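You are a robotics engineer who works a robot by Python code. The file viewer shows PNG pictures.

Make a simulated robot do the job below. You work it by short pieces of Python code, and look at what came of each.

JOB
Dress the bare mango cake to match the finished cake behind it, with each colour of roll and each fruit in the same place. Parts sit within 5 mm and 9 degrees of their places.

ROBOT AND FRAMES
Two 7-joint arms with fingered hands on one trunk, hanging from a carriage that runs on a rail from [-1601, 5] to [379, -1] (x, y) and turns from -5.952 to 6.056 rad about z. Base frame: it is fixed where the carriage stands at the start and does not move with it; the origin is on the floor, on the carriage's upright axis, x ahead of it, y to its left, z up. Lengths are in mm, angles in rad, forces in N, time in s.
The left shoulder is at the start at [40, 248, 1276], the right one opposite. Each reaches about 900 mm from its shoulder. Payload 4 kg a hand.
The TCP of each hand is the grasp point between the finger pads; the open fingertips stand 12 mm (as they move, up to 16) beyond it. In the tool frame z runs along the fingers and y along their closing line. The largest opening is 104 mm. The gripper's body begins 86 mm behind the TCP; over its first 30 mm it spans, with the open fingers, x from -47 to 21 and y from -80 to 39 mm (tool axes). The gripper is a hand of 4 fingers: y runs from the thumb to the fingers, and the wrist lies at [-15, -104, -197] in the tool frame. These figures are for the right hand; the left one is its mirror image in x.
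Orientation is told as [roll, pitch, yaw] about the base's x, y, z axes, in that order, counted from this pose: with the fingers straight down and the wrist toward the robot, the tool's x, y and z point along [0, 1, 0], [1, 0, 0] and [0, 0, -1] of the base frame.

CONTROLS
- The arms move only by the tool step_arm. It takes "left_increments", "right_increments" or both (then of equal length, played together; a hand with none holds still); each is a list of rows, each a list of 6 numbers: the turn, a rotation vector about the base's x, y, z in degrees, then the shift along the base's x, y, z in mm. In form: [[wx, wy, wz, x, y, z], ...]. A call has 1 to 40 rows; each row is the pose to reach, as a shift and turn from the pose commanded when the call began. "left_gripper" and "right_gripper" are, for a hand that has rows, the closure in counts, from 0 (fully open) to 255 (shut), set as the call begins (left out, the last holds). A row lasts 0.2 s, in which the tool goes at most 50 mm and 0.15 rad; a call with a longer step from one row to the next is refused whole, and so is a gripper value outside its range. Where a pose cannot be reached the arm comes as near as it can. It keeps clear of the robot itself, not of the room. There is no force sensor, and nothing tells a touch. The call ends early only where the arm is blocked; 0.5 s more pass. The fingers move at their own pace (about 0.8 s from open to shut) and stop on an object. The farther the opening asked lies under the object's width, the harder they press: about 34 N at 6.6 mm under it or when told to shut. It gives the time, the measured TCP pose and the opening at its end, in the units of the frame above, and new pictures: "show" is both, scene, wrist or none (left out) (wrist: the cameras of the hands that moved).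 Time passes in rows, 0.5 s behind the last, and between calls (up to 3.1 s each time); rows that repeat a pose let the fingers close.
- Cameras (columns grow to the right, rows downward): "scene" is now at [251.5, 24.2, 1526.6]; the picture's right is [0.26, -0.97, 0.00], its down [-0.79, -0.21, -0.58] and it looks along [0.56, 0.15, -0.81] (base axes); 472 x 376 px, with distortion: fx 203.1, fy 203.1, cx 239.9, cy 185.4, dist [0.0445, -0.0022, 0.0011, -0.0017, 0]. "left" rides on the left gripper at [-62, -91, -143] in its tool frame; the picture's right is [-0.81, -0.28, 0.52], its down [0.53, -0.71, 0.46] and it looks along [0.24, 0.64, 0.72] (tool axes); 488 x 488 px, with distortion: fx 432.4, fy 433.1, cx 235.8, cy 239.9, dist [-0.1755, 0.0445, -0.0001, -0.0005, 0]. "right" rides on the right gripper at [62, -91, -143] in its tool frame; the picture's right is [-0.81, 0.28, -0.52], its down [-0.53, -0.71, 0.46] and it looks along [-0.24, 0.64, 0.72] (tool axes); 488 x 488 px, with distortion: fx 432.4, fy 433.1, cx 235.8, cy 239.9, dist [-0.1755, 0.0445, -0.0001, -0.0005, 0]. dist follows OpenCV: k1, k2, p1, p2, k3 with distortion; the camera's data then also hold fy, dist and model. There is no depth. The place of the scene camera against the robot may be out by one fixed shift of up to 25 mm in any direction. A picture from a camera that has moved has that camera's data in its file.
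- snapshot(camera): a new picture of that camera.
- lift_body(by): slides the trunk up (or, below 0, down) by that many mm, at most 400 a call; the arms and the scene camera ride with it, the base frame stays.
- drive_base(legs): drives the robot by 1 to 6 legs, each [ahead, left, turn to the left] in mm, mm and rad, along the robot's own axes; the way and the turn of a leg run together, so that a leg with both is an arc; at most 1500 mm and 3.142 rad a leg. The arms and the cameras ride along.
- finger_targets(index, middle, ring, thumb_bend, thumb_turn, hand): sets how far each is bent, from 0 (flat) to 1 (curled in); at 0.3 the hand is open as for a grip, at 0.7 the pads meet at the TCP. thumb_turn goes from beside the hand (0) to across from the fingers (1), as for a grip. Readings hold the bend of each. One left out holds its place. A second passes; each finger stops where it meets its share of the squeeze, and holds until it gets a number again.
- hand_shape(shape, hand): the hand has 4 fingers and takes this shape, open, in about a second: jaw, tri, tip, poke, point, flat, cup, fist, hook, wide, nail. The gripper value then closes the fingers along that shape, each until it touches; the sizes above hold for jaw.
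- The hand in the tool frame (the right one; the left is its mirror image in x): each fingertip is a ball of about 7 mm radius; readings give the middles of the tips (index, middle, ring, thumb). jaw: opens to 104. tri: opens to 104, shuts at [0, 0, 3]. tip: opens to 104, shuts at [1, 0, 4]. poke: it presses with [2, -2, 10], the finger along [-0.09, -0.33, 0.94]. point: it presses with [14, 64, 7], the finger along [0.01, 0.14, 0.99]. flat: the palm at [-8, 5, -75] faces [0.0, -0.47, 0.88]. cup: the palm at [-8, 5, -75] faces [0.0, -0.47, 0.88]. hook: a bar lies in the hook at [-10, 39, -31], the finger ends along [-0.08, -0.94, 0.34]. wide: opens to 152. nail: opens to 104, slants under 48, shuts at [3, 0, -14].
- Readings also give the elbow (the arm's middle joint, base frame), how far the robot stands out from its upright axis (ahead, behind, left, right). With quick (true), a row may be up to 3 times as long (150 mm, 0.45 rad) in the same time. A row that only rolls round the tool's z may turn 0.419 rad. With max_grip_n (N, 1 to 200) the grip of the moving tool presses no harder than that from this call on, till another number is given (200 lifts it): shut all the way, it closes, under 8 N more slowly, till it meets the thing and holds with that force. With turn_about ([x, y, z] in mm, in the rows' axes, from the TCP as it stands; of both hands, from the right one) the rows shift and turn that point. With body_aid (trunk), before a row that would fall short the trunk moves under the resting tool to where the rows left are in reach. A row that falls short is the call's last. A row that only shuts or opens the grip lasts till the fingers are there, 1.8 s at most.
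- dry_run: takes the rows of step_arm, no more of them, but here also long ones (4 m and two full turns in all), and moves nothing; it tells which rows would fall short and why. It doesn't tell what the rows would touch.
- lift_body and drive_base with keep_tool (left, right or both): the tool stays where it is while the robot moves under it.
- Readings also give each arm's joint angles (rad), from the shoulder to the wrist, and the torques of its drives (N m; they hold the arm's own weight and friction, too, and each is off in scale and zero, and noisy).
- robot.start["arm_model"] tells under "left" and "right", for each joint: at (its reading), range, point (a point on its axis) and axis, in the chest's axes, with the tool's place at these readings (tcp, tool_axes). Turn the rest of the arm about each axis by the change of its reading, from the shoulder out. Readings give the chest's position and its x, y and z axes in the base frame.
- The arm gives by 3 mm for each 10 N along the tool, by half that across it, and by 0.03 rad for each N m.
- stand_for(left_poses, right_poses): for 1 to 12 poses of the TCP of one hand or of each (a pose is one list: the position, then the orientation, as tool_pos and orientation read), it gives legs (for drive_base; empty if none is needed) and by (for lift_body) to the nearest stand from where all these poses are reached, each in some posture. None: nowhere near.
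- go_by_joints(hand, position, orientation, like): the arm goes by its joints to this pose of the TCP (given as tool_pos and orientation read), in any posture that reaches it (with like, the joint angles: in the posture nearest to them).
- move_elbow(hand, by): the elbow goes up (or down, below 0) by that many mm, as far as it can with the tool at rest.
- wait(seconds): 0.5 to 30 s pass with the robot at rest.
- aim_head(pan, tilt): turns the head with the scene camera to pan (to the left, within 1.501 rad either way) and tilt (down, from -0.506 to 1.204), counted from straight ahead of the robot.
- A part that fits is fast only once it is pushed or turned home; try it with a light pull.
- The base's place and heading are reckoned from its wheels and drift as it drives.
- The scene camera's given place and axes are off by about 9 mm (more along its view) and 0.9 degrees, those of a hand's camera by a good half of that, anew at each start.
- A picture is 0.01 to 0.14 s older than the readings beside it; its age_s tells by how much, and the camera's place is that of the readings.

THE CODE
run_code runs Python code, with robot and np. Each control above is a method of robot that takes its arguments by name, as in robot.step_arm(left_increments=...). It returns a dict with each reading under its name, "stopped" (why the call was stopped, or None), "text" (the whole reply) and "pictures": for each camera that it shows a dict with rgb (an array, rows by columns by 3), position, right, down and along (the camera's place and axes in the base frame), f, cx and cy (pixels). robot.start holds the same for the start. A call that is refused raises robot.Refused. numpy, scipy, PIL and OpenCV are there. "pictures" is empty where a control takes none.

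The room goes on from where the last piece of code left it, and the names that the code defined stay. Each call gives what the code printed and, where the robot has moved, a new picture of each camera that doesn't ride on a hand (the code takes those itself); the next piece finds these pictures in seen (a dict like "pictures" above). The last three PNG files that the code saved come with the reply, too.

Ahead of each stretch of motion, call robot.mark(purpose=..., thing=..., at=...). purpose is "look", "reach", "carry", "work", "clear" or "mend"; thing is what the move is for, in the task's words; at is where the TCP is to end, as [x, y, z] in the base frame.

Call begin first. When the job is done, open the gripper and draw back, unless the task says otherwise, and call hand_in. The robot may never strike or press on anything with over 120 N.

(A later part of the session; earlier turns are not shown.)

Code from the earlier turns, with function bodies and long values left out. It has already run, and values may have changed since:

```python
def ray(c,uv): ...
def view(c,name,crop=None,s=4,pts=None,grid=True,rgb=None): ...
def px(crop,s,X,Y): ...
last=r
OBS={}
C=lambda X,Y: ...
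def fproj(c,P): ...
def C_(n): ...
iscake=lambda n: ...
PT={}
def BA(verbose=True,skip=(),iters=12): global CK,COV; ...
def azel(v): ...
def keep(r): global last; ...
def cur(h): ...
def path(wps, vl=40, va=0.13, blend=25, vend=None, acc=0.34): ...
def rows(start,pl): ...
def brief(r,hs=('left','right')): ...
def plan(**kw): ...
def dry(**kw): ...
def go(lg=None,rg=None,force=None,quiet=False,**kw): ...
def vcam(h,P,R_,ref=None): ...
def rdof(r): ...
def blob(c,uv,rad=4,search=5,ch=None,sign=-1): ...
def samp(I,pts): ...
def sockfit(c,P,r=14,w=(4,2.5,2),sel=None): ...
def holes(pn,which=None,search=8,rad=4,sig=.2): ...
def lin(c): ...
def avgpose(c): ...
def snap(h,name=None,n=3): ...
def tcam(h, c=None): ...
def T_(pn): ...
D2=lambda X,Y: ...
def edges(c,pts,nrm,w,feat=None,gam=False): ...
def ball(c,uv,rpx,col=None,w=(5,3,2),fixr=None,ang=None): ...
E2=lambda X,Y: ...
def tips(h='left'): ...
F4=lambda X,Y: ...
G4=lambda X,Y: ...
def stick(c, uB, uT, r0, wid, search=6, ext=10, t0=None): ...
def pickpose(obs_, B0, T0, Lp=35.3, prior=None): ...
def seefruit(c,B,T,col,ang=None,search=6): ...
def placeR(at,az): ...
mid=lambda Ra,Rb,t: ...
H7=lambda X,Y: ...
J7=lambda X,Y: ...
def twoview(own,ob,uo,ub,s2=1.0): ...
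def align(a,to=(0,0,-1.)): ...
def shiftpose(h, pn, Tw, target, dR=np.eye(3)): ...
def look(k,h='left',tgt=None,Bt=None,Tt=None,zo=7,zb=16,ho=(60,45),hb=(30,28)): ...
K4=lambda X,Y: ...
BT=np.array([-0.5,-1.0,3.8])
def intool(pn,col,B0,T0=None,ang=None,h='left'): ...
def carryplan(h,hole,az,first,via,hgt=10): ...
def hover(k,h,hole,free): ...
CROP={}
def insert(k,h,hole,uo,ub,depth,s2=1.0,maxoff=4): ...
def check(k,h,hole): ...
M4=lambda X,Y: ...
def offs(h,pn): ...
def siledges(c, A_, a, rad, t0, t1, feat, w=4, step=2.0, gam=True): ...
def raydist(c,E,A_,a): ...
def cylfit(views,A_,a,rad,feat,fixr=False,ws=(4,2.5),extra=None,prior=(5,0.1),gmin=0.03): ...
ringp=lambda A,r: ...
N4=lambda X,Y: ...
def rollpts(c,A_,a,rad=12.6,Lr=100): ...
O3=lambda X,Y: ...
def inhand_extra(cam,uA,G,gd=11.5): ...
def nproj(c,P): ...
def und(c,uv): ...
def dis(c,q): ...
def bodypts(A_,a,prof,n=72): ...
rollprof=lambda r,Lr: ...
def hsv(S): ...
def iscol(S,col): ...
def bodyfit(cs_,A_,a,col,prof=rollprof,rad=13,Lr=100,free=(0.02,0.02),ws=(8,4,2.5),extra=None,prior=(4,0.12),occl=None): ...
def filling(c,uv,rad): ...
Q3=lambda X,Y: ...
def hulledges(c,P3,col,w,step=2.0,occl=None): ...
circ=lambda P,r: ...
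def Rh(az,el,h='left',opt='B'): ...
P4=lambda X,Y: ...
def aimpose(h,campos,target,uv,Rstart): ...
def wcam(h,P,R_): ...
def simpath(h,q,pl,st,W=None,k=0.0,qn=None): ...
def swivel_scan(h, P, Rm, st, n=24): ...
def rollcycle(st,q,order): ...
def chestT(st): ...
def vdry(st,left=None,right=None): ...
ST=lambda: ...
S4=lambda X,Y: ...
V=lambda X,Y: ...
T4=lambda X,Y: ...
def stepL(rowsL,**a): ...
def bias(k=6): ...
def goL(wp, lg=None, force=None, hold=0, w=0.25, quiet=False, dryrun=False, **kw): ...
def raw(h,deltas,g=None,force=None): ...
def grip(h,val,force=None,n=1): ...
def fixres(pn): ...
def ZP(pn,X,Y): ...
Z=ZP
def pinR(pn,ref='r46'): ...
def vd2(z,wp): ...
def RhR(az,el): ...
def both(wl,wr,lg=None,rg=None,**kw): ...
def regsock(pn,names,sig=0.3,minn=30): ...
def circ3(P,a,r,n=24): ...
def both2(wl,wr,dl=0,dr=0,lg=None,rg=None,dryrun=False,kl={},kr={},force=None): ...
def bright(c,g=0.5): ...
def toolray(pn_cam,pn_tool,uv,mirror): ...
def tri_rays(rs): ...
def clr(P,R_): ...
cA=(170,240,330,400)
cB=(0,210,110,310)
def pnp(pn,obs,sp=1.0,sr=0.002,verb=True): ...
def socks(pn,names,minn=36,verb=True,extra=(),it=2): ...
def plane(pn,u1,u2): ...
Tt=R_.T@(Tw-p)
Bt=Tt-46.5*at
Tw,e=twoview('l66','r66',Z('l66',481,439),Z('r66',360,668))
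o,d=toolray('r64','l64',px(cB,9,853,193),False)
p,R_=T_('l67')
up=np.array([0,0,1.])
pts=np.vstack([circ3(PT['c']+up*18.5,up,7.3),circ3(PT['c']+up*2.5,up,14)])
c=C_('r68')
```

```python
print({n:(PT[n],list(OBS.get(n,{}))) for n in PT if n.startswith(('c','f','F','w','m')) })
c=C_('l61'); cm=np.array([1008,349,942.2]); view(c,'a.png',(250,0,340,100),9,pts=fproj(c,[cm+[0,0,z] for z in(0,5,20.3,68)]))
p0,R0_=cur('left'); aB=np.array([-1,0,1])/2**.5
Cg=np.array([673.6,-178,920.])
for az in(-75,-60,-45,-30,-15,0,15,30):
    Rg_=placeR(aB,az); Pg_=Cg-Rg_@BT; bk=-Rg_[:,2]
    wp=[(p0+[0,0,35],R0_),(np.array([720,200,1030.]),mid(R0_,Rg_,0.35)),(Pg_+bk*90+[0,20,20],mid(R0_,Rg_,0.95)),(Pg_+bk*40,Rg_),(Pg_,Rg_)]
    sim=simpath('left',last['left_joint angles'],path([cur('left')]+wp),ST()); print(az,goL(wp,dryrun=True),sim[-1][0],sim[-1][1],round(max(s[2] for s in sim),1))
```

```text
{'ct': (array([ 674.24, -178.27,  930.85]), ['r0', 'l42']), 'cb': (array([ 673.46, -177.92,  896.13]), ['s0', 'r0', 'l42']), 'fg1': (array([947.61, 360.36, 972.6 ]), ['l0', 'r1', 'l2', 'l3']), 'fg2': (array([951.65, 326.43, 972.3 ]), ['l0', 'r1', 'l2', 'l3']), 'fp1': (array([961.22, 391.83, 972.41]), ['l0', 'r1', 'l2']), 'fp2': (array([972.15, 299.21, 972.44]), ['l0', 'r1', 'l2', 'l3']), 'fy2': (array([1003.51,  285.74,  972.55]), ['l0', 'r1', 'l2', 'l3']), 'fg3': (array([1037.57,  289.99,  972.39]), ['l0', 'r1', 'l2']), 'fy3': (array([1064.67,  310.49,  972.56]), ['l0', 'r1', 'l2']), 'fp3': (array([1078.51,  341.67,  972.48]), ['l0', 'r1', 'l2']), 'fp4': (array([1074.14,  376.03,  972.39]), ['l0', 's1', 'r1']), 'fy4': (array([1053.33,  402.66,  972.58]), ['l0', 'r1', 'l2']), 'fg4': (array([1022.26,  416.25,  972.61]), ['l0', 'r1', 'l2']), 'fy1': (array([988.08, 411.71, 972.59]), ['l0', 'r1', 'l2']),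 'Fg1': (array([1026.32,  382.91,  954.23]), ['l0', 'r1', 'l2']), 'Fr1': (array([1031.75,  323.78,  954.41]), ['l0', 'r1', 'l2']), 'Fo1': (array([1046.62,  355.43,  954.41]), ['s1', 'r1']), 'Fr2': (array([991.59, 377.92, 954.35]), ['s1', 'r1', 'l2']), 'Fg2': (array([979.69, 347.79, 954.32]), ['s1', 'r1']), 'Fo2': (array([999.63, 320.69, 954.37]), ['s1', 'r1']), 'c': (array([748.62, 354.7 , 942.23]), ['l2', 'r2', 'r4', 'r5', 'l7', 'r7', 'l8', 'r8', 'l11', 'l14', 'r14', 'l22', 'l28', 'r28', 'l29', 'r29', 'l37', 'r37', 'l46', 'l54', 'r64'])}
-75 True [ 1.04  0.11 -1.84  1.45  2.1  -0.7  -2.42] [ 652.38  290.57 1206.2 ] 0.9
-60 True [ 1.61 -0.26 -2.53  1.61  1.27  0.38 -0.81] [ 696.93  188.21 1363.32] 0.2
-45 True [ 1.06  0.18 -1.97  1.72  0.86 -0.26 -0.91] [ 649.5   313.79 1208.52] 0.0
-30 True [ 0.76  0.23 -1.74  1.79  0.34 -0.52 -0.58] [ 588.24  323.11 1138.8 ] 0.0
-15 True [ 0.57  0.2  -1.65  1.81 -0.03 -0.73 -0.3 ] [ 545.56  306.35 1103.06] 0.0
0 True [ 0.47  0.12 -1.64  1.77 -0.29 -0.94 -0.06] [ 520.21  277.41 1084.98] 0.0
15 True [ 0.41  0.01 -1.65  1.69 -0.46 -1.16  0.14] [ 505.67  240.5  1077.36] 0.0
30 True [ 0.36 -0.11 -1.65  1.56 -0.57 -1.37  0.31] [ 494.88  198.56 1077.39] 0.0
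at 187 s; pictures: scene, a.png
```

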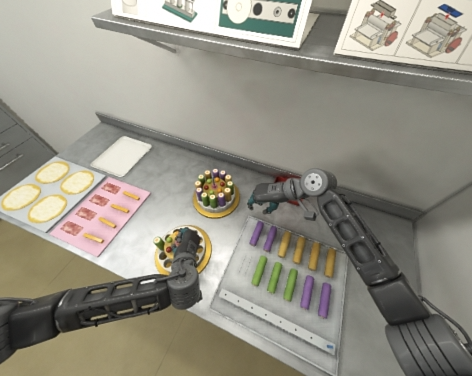

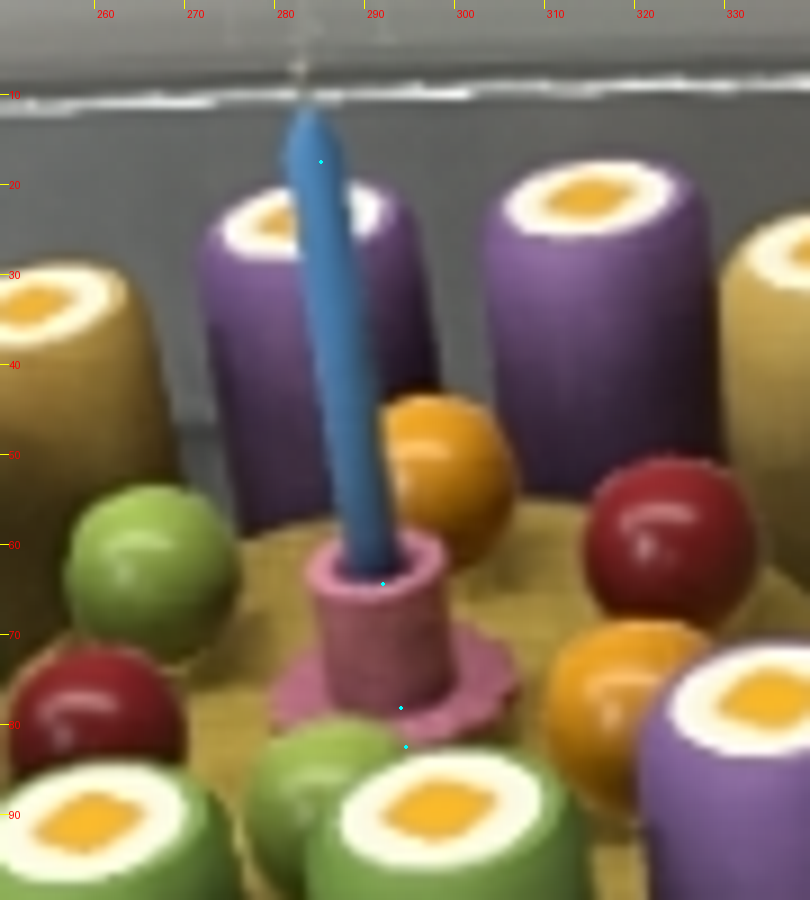

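```python
cm=np.mean([PT[n] for n in PT if n[0]=='f' and len(n)==3],0); o=C_('l61')['position']; d=np.ravel(ray(C_('l61'),px((250,0),9,377,563))); print('model mouth z',(o+d*((cm-o)[:2]@d[:2])/(d[:2]@d[:2])))
az=5; Rg_=placeR(aB,az); Pg_=Cg-Rg_@BT; bk=-Rg_[:,2]
wp=[(p0+[0,-5,40],R0_),(np.array([715,200,1030.]),mid(R0_,Rg_,0.35)),(Pg_+bk*85+[0,40,15],mid(R0_,Rg_,0.95)),(Pg_+bk*40,Rg_)]
print(goL(wp+[(Pg_,Rg_)],dryrun=True))
robot.mark(purpose='reach',thing='blue candle',at=[float(v) for v in Pg_])
goL(wp,vl=45,vend=0.2)
snap('left','l69'); c=C_('l69'); pts=fproj(c,[PT['ct'],PT['cb'],Cg]); print(pts)
view(c,'a.png',None,2,pts=pts)
u=pts.mean(0); CROP['l69']=((int(u[0])-60,int(u[1])-45,int(u[0])+60,int(u[1])+45),8); view(c,'b.png',*CROP['l69'],pts=pts)
```

```text
model mouth z [1012.87  351.08  962.17]
True
t 190.9 rows 17 err [-0.39  0.16 -0.22] [-0.39 -0.13  0.26] w 26.1 elbow [504.9, 262.8, 1078.0] q [0.412, 0.087, -1.662, 1.855, -0.384, -1.117, -0.01]
[[257.9  351.63]
 [322.03 341.75]
 [279.12 348.45]]
at 191 s; pictures: scene, a.png, b.png
```

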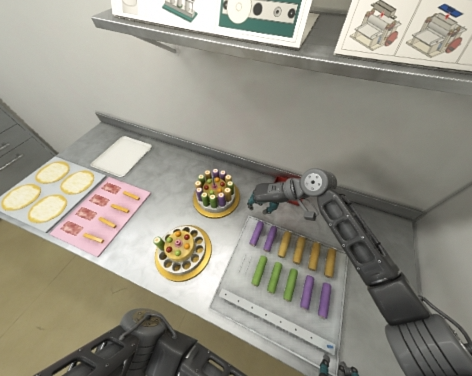

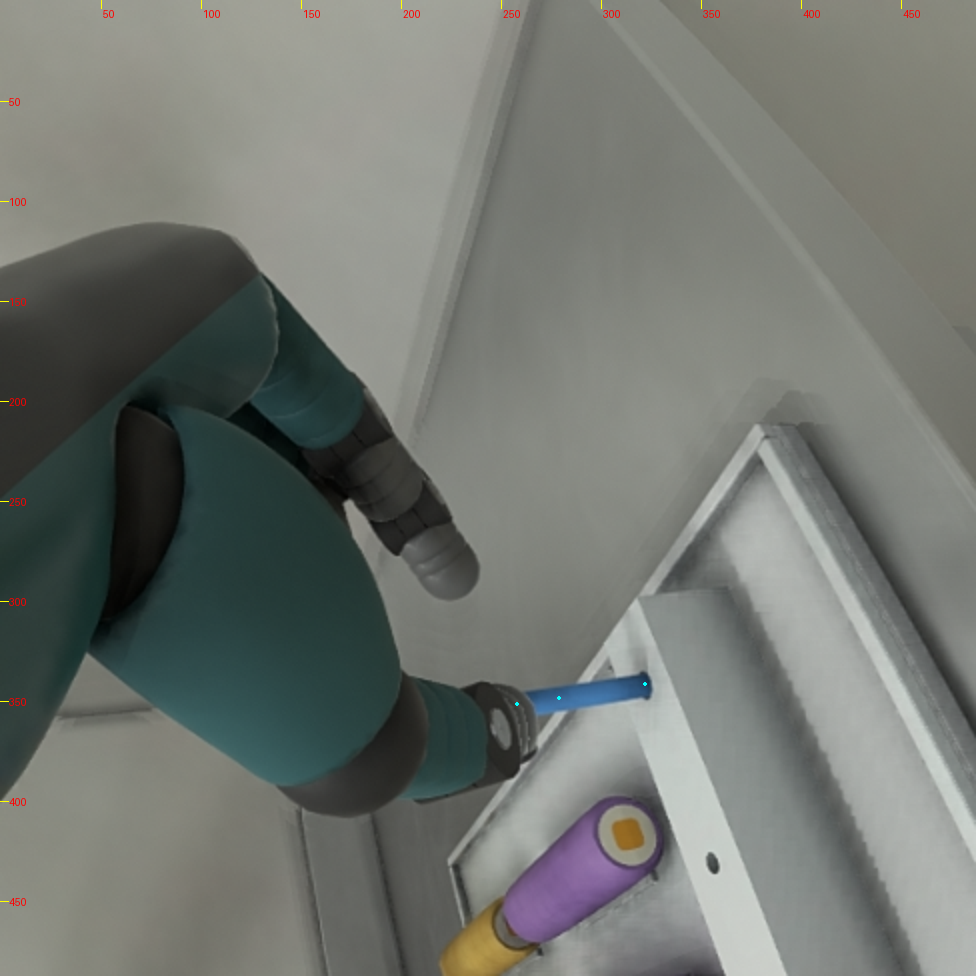

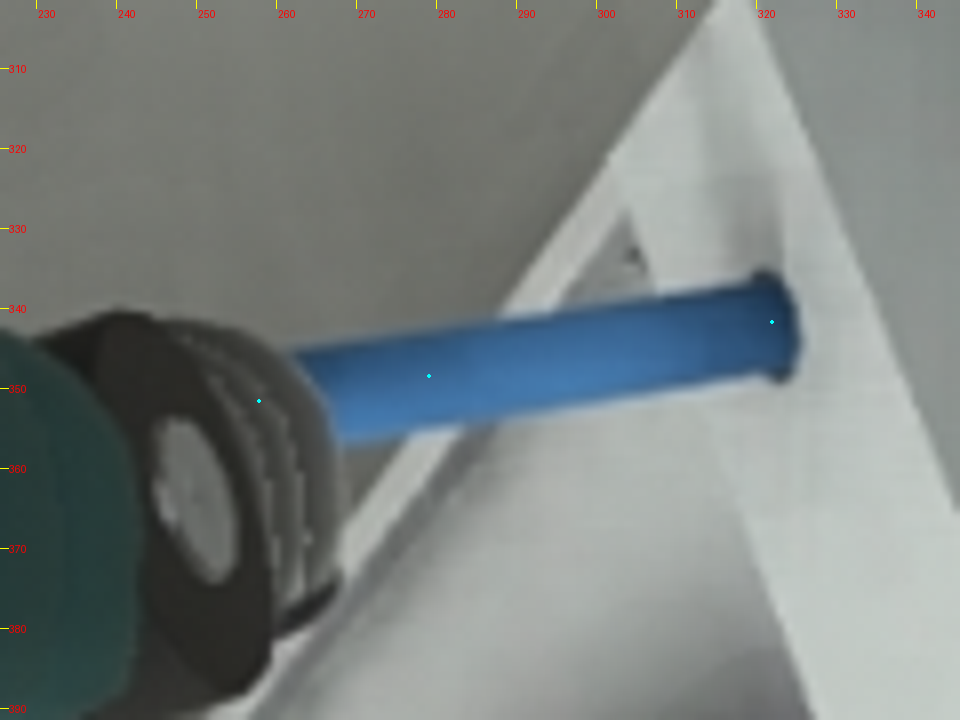

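```python
Gt=np.array([-1.1,-1.5,3.6]); Cg=np.array([673.9,-178.1,920.]); Pg_=Cg-Rg_@Gt
goL([(Pg_,Rg_)],vl=25,vend=0.15,w=0.5)
snap('left','l70'); c=C_('l70'); p,R_=T_('l70'); print(p-Pg_, R_.T@(p-Pg_))
pts=fproj(c,[PT['ct'],PT['cb'],Cg,p+R_@Gt]); print(pts)
CROP['l70']=((180,260,320,380),7); view(c,'b.png',*CROP['l70'],pts=pts)
```

```text
t 192.2 rows 5 err [0.93 0.15 0.28] [ 0.22  0.1  -0.2 ] w 26.1 elbow [515.0, 264.2, 1079.1] q [0.44, 0.089, -1.634, 1.756, -0.349, -1.012, -0.005]
[ 0.48 -0.04  0.4 ] [0.62 0.08 0.05]
[[214.34 323.66]
 [292.25 313.66]
 [239.86 320.51]
 [238.65 321.14]]
at 192 s; pictures: scene, b.png
```

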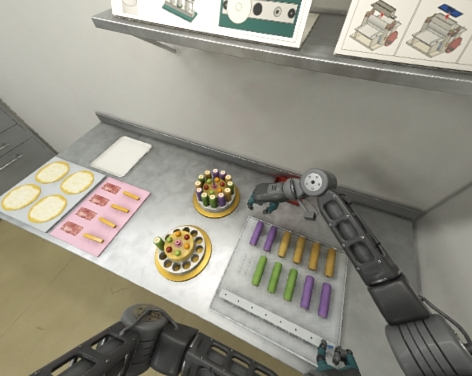

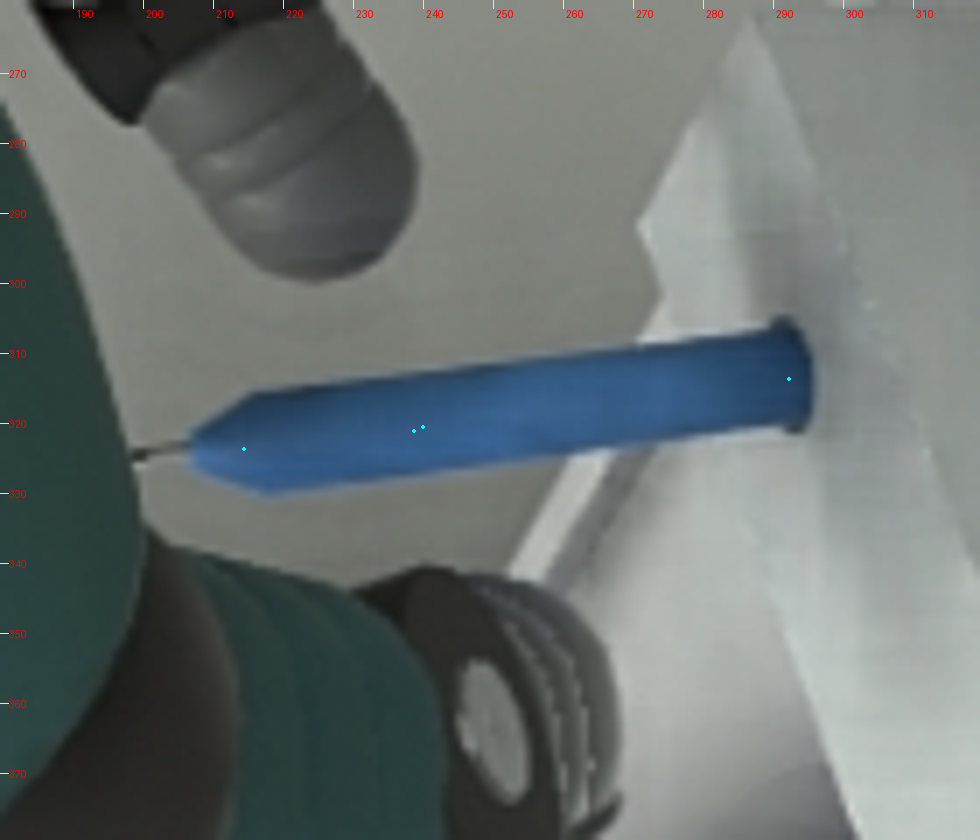

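```python
grip('left',255,5)
snap('left','l71'); c=C_('l71'); p,R_=T_('l71'); print(p-Pg_)
pts=fproj(c,[PT['ct'],PT['cb'],Cg,p+R_@Gt])
view(c,'b.png',*CROP['l70'],pts=pts)
at=R_.T@[0,0,-1.]; Bot=R_.T@(np.array([673.5,-177.9,869])-p); print(Bot)
p0,R0_=cur('left')
for az in(20,35,50,65,80):
    Rp=placeR(at,az); Pp=PT['c']+[0,0,20.3+7]-Rp@Bot
    wp=[(p0+[0,0,45],R0_),(p0+[5,30,110],R0_),(np.array([715,200,1055.]),mid(R0_,Rp,0.75)),(Pp+[-3,-25,25],Rp),(Pp,Rp),(Pp-[0,0,22],Rp)]
    sim=simpath('left',last['left_joint angles'],path([cur('left')]+wp),ST()); print(az,goL(wp,dryrun=True),sim[-1][0],sim[-1][1],round(max(s[2] for s in sim),1),max(s[0][3] for s in sim))
```

```text
t 194.1 w 2.5 [[-1.1, 6.3, 3.8], [7.5, -4.2, -52.4], [24.3, -7.3, -61.4], [-0.1, -8.9, 3.4]]
[ 0.31 -0.13  0.4 ]
[-37.85  -1.64  39.55]
19 left hand would fall short: row 10, 11, 12, 13, 14, 15, 16 (row 10: joint 4 at its end (1 is at the shoulder); short by 14.0 mm and 0.0 rad; another posture of the arm reaches the last pose; with body_aid the robot looks for a place from which the rows are in reach)
left fingertips at the last pose, as now bent (base frame): [[752.0, 347.0, 999.0], [717.0, 346.0, 1046.0], [722.0, 351.0, 1064.0], [
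20 False [ 1.79  1.58 -2.56  2.25 -0.29 -0.21  0.42] [ 357.33  575.87 1355.06] 22.0 2.5037784720539147
19 left hand would fall short: row 10, 11, 12, 13, 14, 15, 16, 17, 18 (row 10: joint 4 at its end (1 is at the shoulder); short by 8.0 mm and 0.0 rad; another posture of the arm reaches the last pose; with body_aid the robot looks for a place from which the rows are in reach)
left fingertips at the last pose, as now bent (base frame): [[754.0, 349.0, 999.0], [720.0, 338.0, 1046.0], [724.0, 344.0, 106
35 False [ 1.74  1.47 -2.56  2.33 -0.38 -0.59  0.7 ] [ 392.29  576.46 1360.12] 24.3 2.5069777688786967
19 left hand would fall short: row 11, 12, 13, 14, 15, 16, 17 (row 11: joint 4 at its end (1 is at the shoulder); short by 30.0 mm and 0.052 rad; another posture of the arm reaches the last pose; with body_aid the robot looks for a place from which the rows are in reach)
left fingertips at the last pose, as now bent (base frame): [[756.0, 350.0, 999.0], [726.0, 331.0, 1046.0], [727.0, 338.0, 1064.0],
50 False [ 1.56  1.33 -2.41  2.36 -0.28 -0.96  0.84] [ 437.57  570.78 1353.34] 23.7 2.509741730104654
19 left hand would fall short: row 12, 13, 14, 15, 16 (row 12: joint 4 at its end (1 is at the shoulder); short by 31.0 mm and 0.07 rad; another posture of the arm reaches the last pose; with body_aid the robot looks for a place from which the rows are in reach)
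left fingertips at the last pose, as now bent (base frame): [[757.0, 352.0, 999.0], [733.0, 326.0, 1046.0], [733.0, 333.0, 1064.0], [742.0, 
65 False [ 0.44  1.24 -1.2   2.35 -0.19 -1.24  0.62] [ 407.16  554.88 1261.95] 11.7 2.5128695598601603
80 True [ 0.23  1.02 -0.93  2.3  -0.22 -1.51  0.56] [ 407.29  519.71 1194.32] 0.0 2.4866940831642754
at 194 s; pictures: scene, b.png
```

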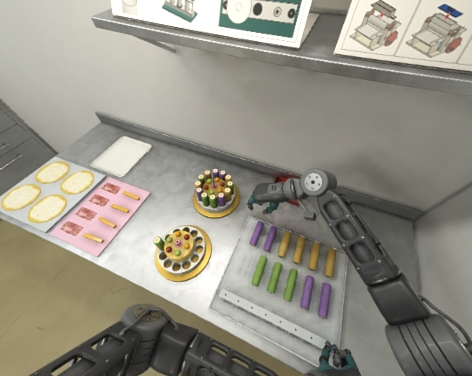

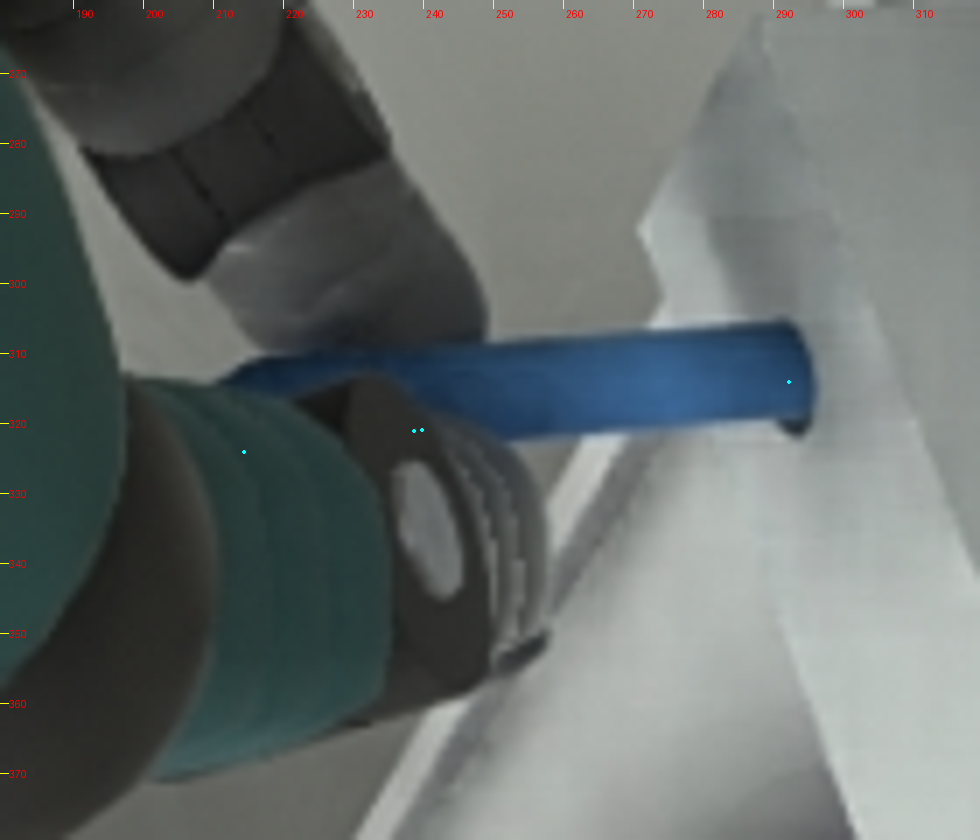

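```python
robot.mark(purpose='carry',thing='blue candle',at=[748.6,354.7,1003.])
raw('left',[[0,0,z] for z in(4,11,19,28,37,44)])
snap('left','l72'); c=C_('l72'); p,R_=T_('l72')
CROP['l72']=((190,265,380,365),5.2); view(c,'b.png',*CROP['l72'],pts=fproj(c,[p+R_@Bot,p+R_@Gt])); print(last['left_fingertips'])
```

```text
t 195.7 moved [ 0.   2.4 44.5] asked [ 0  0 44] w 1.8
[[-2.1, 6.2, 4.1], [7.5, -4.2, -52.4], [24.6, -6.0, -62.2], [-0.1, -8.9, 3.4]]
at 196 s; pictures: scene, b.png
```

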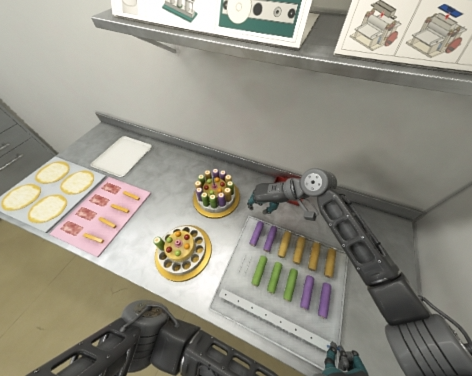

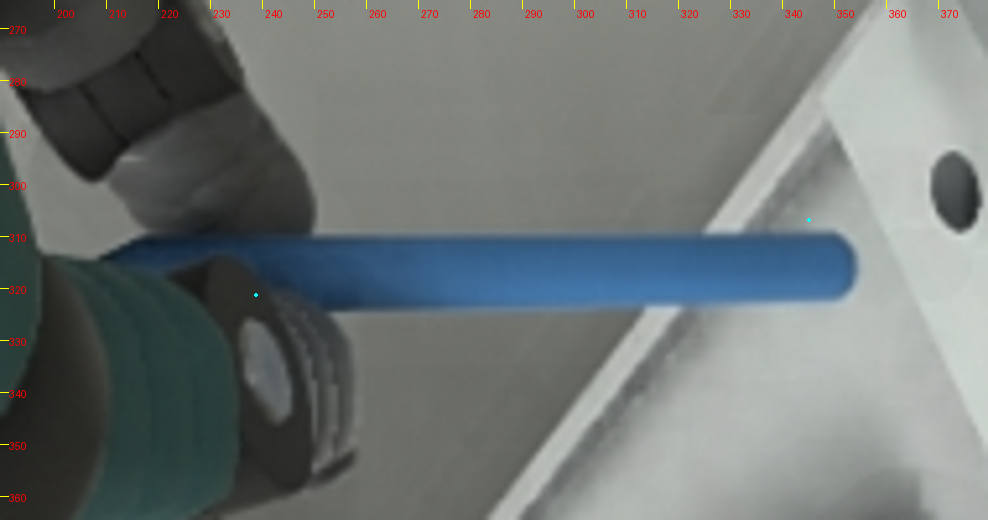

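```python
t=tcam('left'); d=np.ravel(ray(t,np.array([351,315.8]))); a0=np.array([-1,0,1])/2**.5
Gp=np.array([-1.1,-1.3,3.75]); d0=np.ravel(ray(t,np.array([238.5,316.8]))); n=np.cross(d0,d); n/=np.linalg.norm(n)
Gp=Gp-np.array([1,0,1])/2**.5*((Gp-t['position'])@n)/(np.array([1,0,1])/2**.5@n)
nb=np.array([1,0,1])/2**.5; Bot=t['position']+d*((Gp-t['position'])@nb)/(d@nb); at=(Bot-Gp)/np.linalg.norm(Bot-Gp); print(Gp,Bot,at,np.linalg.norm(Bot-Gp))
Mc=PT['c']+[0,0,20.3]
p0,R0_=cur('left')
for az in(70,80,90,100):
    Rp=placeR(at,az); Pp=Mc+[0,0,8]-Rp@Bot
    wp=[(p0+[8,25,45],R0_),(np.array([745,200,1030.]),mid(R0_,Rp,0.8)),(Pp+[0,-35,9],Rp),(Pp,Rp)]
    sim=simpath('left',last['left_joint angles'],path([cur('left')]+wp),ST()); print(az,Pp,goL(wp+[(Pp-[0,0,22],Rp)],dryrun=True),sim[-1][0],sim[-1][1],round(max(s[2] for s in sim),1),max(s[0][3] for s in sim))
```

```text
[-3.16 -1.3   1.69] [-38.66  -8.05  37.2 ] [-0.7  -0.13  0.7 ] 50.658271750445145
70 [ 749.65  355.53 1024.76] True [ 0.2   1.11 -0.95  2.37 -0.33 -1.44  0.69] [ 394.01  535.65 1218.37] 0.0 2.3909075087716762
80 [ 749.49  355.7  1024.76] True [ 0.17  0.96 -0.87  2.32 -0.36 -1.61  0.65] [ 401.11  507.82 1177.13] 0.0 2.3348928823911
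90 [ 749.3   355.83 1024.76] True [ 0.16  0.8  -0.81  2.26 -0.43 -1.77  0.61] [ 409.48  474.93 1141.87] 0.0 2.267656625414316
100 [ 749.1   355.94 1024.76] True [ 0.16  0.66 -0.76  2.18 -0.51 -1.89  0.59] [ 420.55  441.07 1115.35] 0.0 2.210791132939167
at 196 s; pictures: scene
```

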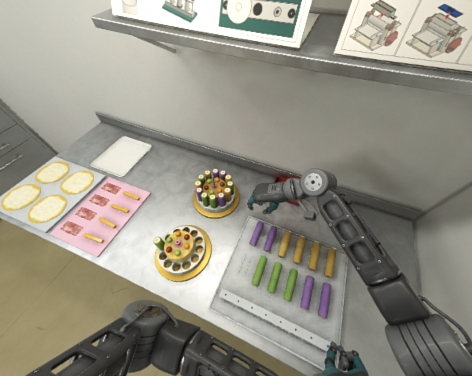

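```python
Gp=np.array([-1.8,-0.2,3.0]); Bot=t['position']+d*((Gp-t['position'])@nb)/(d@nb); at=(Bot-Gp)/np.linalg.norm(Bot-Gp); print(Gp,Bot,at)
Rp=placeR(at,80); Pp=Mc+[0,0,8]-Rp@Bot
wp=[(p0+[8,25,45],R0_),(np.array([745,200,1030.]),mid(R0_,Rp,0.8)),(Pp+[0,-35,9],Rp),(Pp,Rp)]
goL(wp,vend=0.15)
look(73); pinR('r73','r64'); socks('l73',['s4','s5','s6','s8','s9','s10'],minn=28)
p,R_=T_('l73'); c=C_('l73'); pts=np.vstack([circ3(Mc,up,7.3),circ3(Mc,up,3.7,12),p+R_@Bot,p+R_@Gp]); print(p+R_@Bot-Mc)
CROP['l73']=((230,275,410,355),5.5); view(c,'a.png',*CROP['l73'],pts=fproj(c,pts))
CROP['l73b']=((335,290,395,340),16); view(c,'b.png',*CROP['l73b'],pts=fproj(c,pts))
c=C_('r73'); CROP['r73']=((85,45,140,115),14); view(c,'c.png',*CROP['r73'],pts=fproj(c,pts))
```

```text
[-1.8 -0.2  3. ] [-38.36  -6.93  39.56] [-0.7  -0.13  0.7 ]
t 199.7 rows 18 err [-1.74  0.04 -1.36] [ 0.42 -0.34  0.12] w 0.7 elbow [404.3, 511.6, 1179.3] q [0.173, 0.963, -0.887, 2.332, -0.375, -1.625, 0.658]
l73 pn [ 0.28 -1.39 -0.23] [ 0.01  0.06 -0.14] res px [0.16 0.2 ]
[('s4', 53), ('s10', 66)]
[-0.71 -1.98  7.38]
at 200 s; pictures: scene, a.png, b.png, c.png
```

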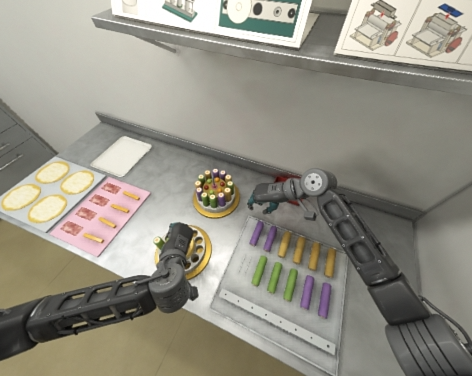

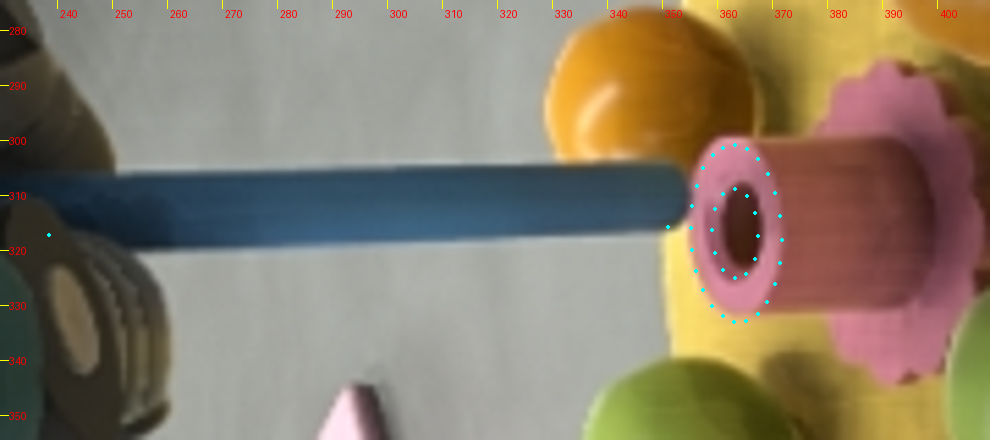

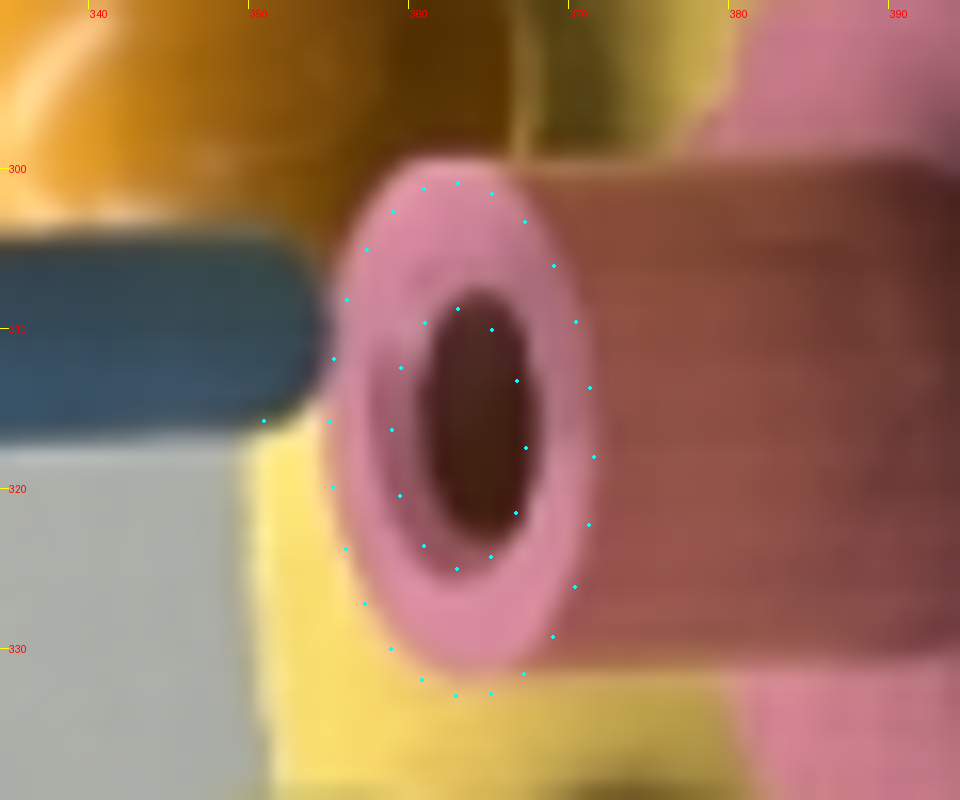

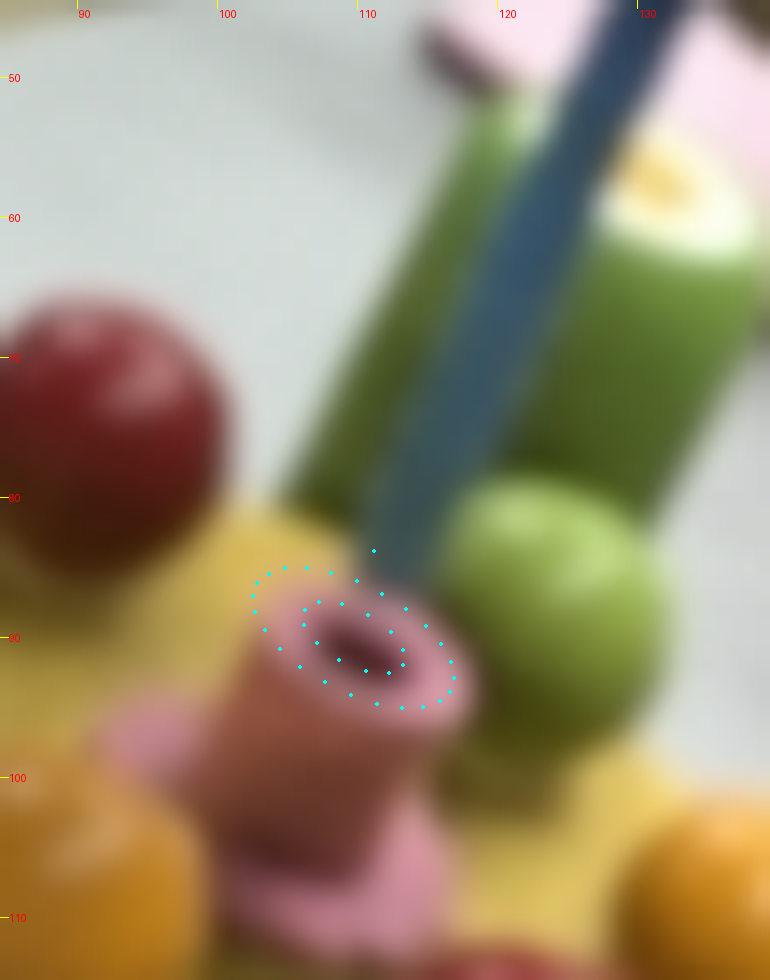

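```python
Mw,e=twoview('l73','r73',Z('l73b',462,418),Z('r73',366,660)); print(Mw-Mc,e)
Bw,e=twoview('l73','r73',Z('l73b',283,332),Z('r73',396,572)); print(Bw-Mw,e)
a_=np.cross(plane('l73',Z('l73',140,212),Z('l73',660,198)),plane('r73',Z('r73',645,10),Z('r73',401,560))); a_/=np.linalg.norm(a_); a_*=-np.sign(a_[2]); print(a_,azel(a_))
p,R_=T_('l73'); print('pinch in tool',R_.T@(Bw-51*a_-p),last['left_fingertips'])
c=C_('l73'); view(c,'a.png',(190,265,290,355),10,pts=fproj(c,[p+R_@Gp,Bw-51*a_]),rgb=bright(c,0.6))
```

```text
[ 1.28  0.69 -1.  ] [ 0.09 -0.02  0.13 -0.13]
[ 0.17 -3.81  7.71] [-0.48  0.14 -0.73  0.75]
[ 0.05  0.03 -1.  ] [36.8, -86.8, 1.0]
pinch in tool [-4.93 -0.22  2.55] [[-2.7, 6.5, 5.1], [8.4, -4.1, -53.3], [24.6, -6.2, -61.0], [-1.5, -8.6, 3.1]]
at 200 s; pictures: a.png
```

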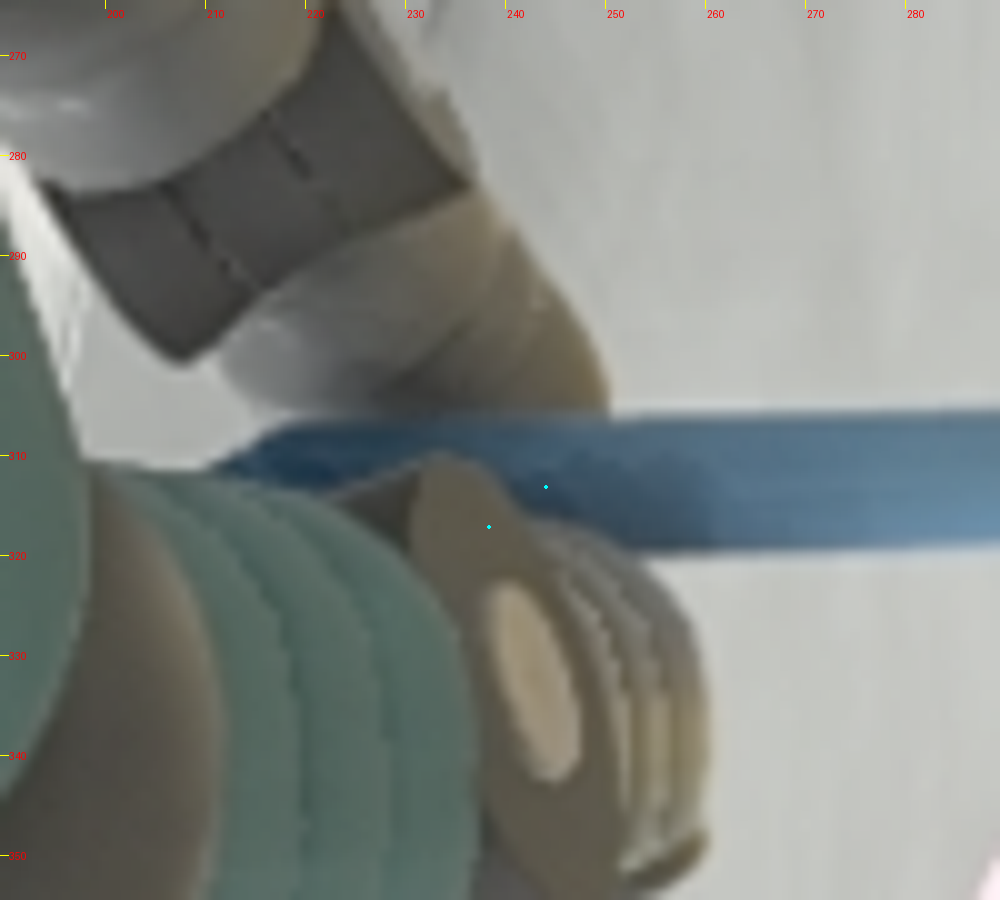

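```python
n2=plane('r73',Z('r73',645,10),Z('r73',401,560)); o=C_('l73')['position']; d=np.ravel(ray(C_('l73'),Z('l73b',283,332))); Bw=o+d*((C_('r73')['position']-o)@n2)/(d@n2); print(Bw-Mw)
fixres('l73'); p,R_=T_('l73'); Bot=R_.T@(Bw-p); at=R_.T@a_
Rp=align(a_)@R_; Pp=Mw+[0,0,2.5]-Rp@Bot; print(Pp-p)
goL([(Pp,Rp)],w=0.7)
look(74); pinR('r74','r64'); socks('l74',['s4','s5','s6','s8','s9','s10'],minn=28)
p,R_=T_('l74'); c=C_('l74'); pts=np.vstack([circ3(Mw,up,7.3),circ3(Mw,up,4.6,12),circ3(p+R_@Bot,up,3,12),p+R_@(Bot-30*at)]); print(p+R_@Bot-Mw,last['left_fingertips'])
CROP['l74']=((230,275,410,355),5.5); view(c,'a.png',*CROP['l74'],pts=fproj(c,pts))
CROP['l74b']=((325,285,385,335),16); view(c,'b.png',*CROP['l74b'],pts=fproj(c,pts))
c=C_('r74'); CROP['r74']=((85,45,140,115),14); view(c,'c.png',*CROP['r74'],pts=fproj(c,pts))
```

```text
[ 0.45 -3.55  7.26]
[ 2.12  5.47 -4.7 ]
t 200.4 rows 2 err [-1.17  1.61  0.56] [-0.07 -0.14  0.24] w 0.8 elbow [402.0, 511.5, 1185.0] q [0.178, 0.979, -0.852, 2.325, -0.283, -1.6, 0.648]
l74 pn [ 0.63 -1.42 -0.64] [ 0.    0.06 -0.19] res px [0.2  0.24]
[('s4', 53), ('s10', 63)]
[ 0.12 -0.53  3.01] [[-1.8, 7.0, 3.9], [8.4, -4.1, -53.3], [24.6, -6.2, -61.0], [-0.3, -9.5, 2.7]]
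at 200 s; pictures: scene, a.png, b.png, c.png
```

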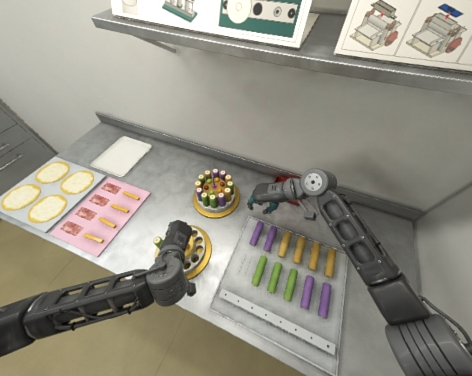

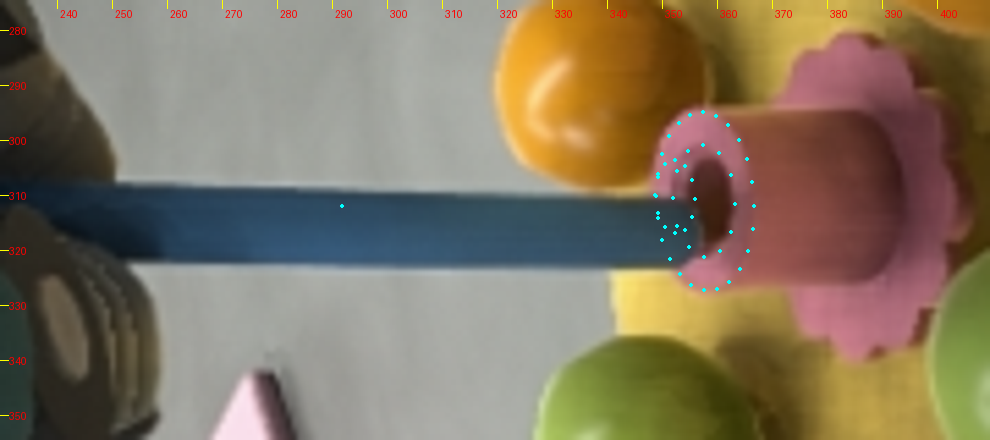

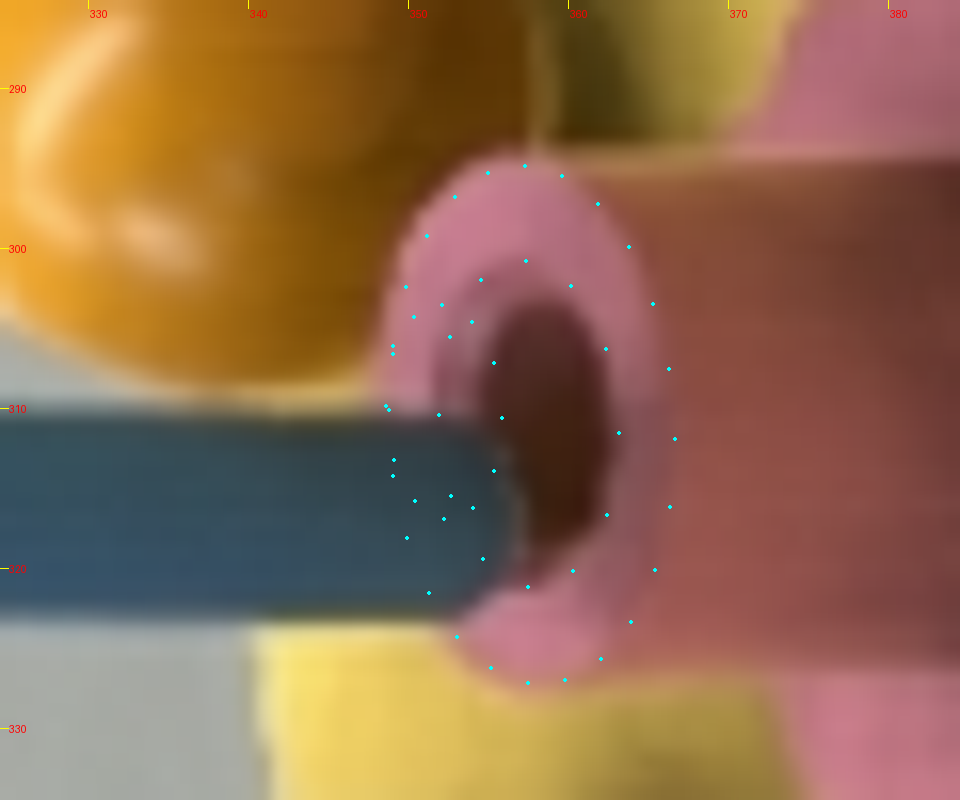

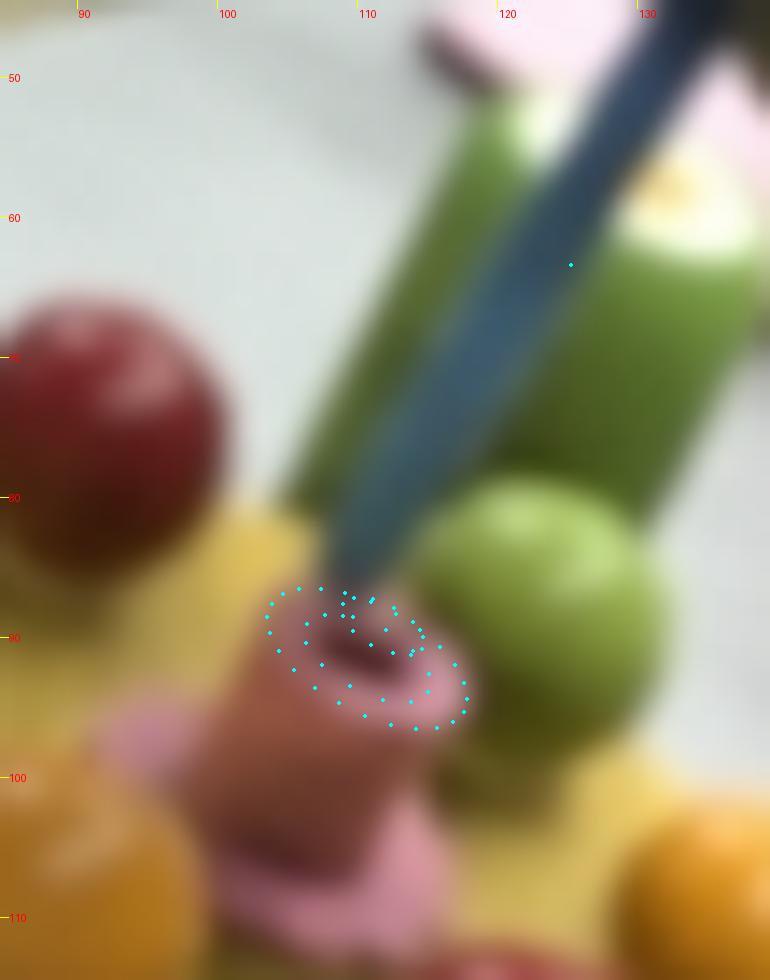

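```python
n2=plane('r74',Z('r74',680,20),Z('r74',362,555)); o=C_('l74')['position']; d=np.ravel(ray(C_('l74'),Z('l74b',470,521))); Bw=o+d*((C_('r74')['position']-o)@n2)/(d@n2)
Mw2,e=twoview('l74','r74',Z('l74b',522,423),Z('r74',362,658)); print(Mw2-Mw,e); print(Bw-Mw2)
a_=np.cross(plane('l74',Z('l74',140,222),Z('l74',640,233)),n2); a_/=np.linalg.norm(a_); a_*=-np.sign(a_[2]); print(a_,azel(a_))
p,R_=T_('l74'); print('pinch in tool',R_.T@(Bw-53*a_-p))
c=C_('r74'); view(c,'c.png',*CROP['r74'],pts=fproj(c,np.vstack([circ3(Bw,up,3,12),Bw-a_*20,Bw-a_*40])))
```

```text
[-0.14 -0.27  0.27] [ 0.16 -0.04  0.27 -0.24]
[-3.5  -0.18  3.43]
[-0.06  0.   -1.  ] [176.7, -86.8, 1.0]
pinch in tool [-3.43 -0.61  0.96]
at 200 s; pictures: c.png
```

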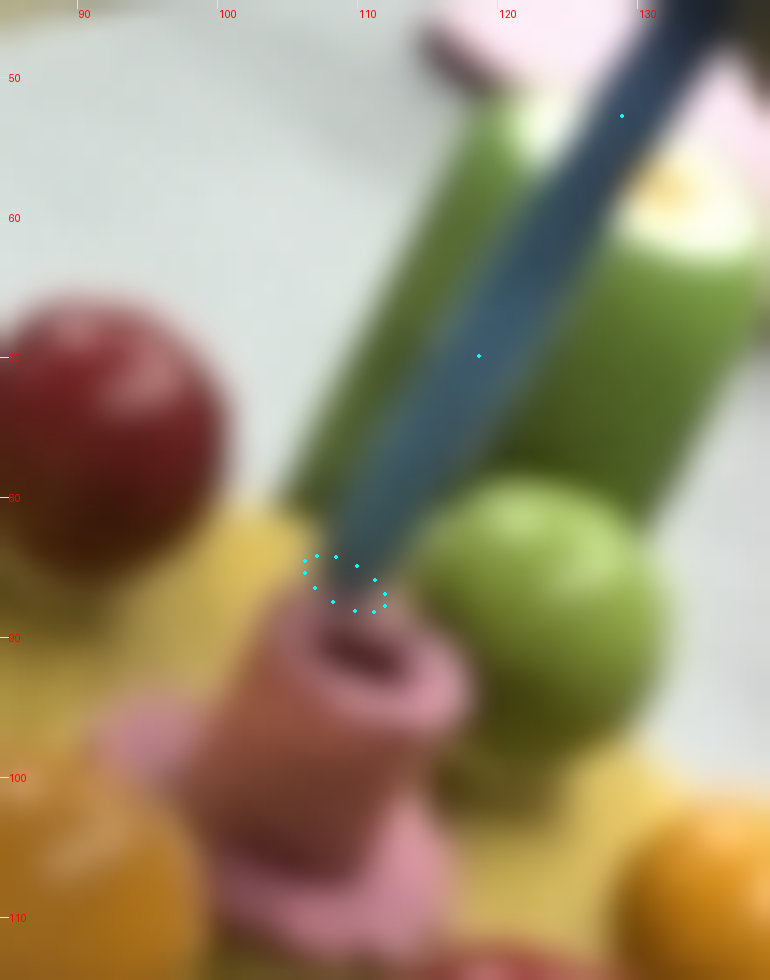

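```python
raw('left',[[3.3,0.2,-1.0],[3.3,0.2,-1.6]])
look(75); pinR('r75','r64'); socks('l75',['s4','s5','s6','s8','s9','s10'],minn=28)
Mw=(Mw+Mw2)/2
p,R_=T_('l75'); c=C_('l75'); pts=np.vstack([circ3(Mw,up,7.3),circ3(Mw,up,4.6,12)]); print(last['left_fingertips'])
CROP['l75']=((230,275,410,355),5.5); view(c,'a.png',*CROP['l75'],pts=fproj(c,pts))
CROP['l75b']=((325,290,385,340),16); view(c,'b.png',*CROP['l75b'],pts=fproj(c,pts))
c=C_('r75'); CROP['r75']=((85,45,140,115),14); view(c,'c.png',*CROP['r75'])
```

```text
t 200.9 moved [ 5.4  0.7 -2.8] asked [ 3.3  0.2 -1.6] w 0.8
l75 pn [ 0.37 -1.18  0.03] [ 0.05  0.08 -0.23] res px [0.27 0.3 ]
[('s4', 52), ('s10', 64)]
[[-1.8, 7.0, 3.9], [8.4, -4.1, -53.3], [24.6, -6.2, -61.0], [-0.3, -9.5, 2.7]]
at 201 s; pictures: scene, a.png, b.png, c.png
```

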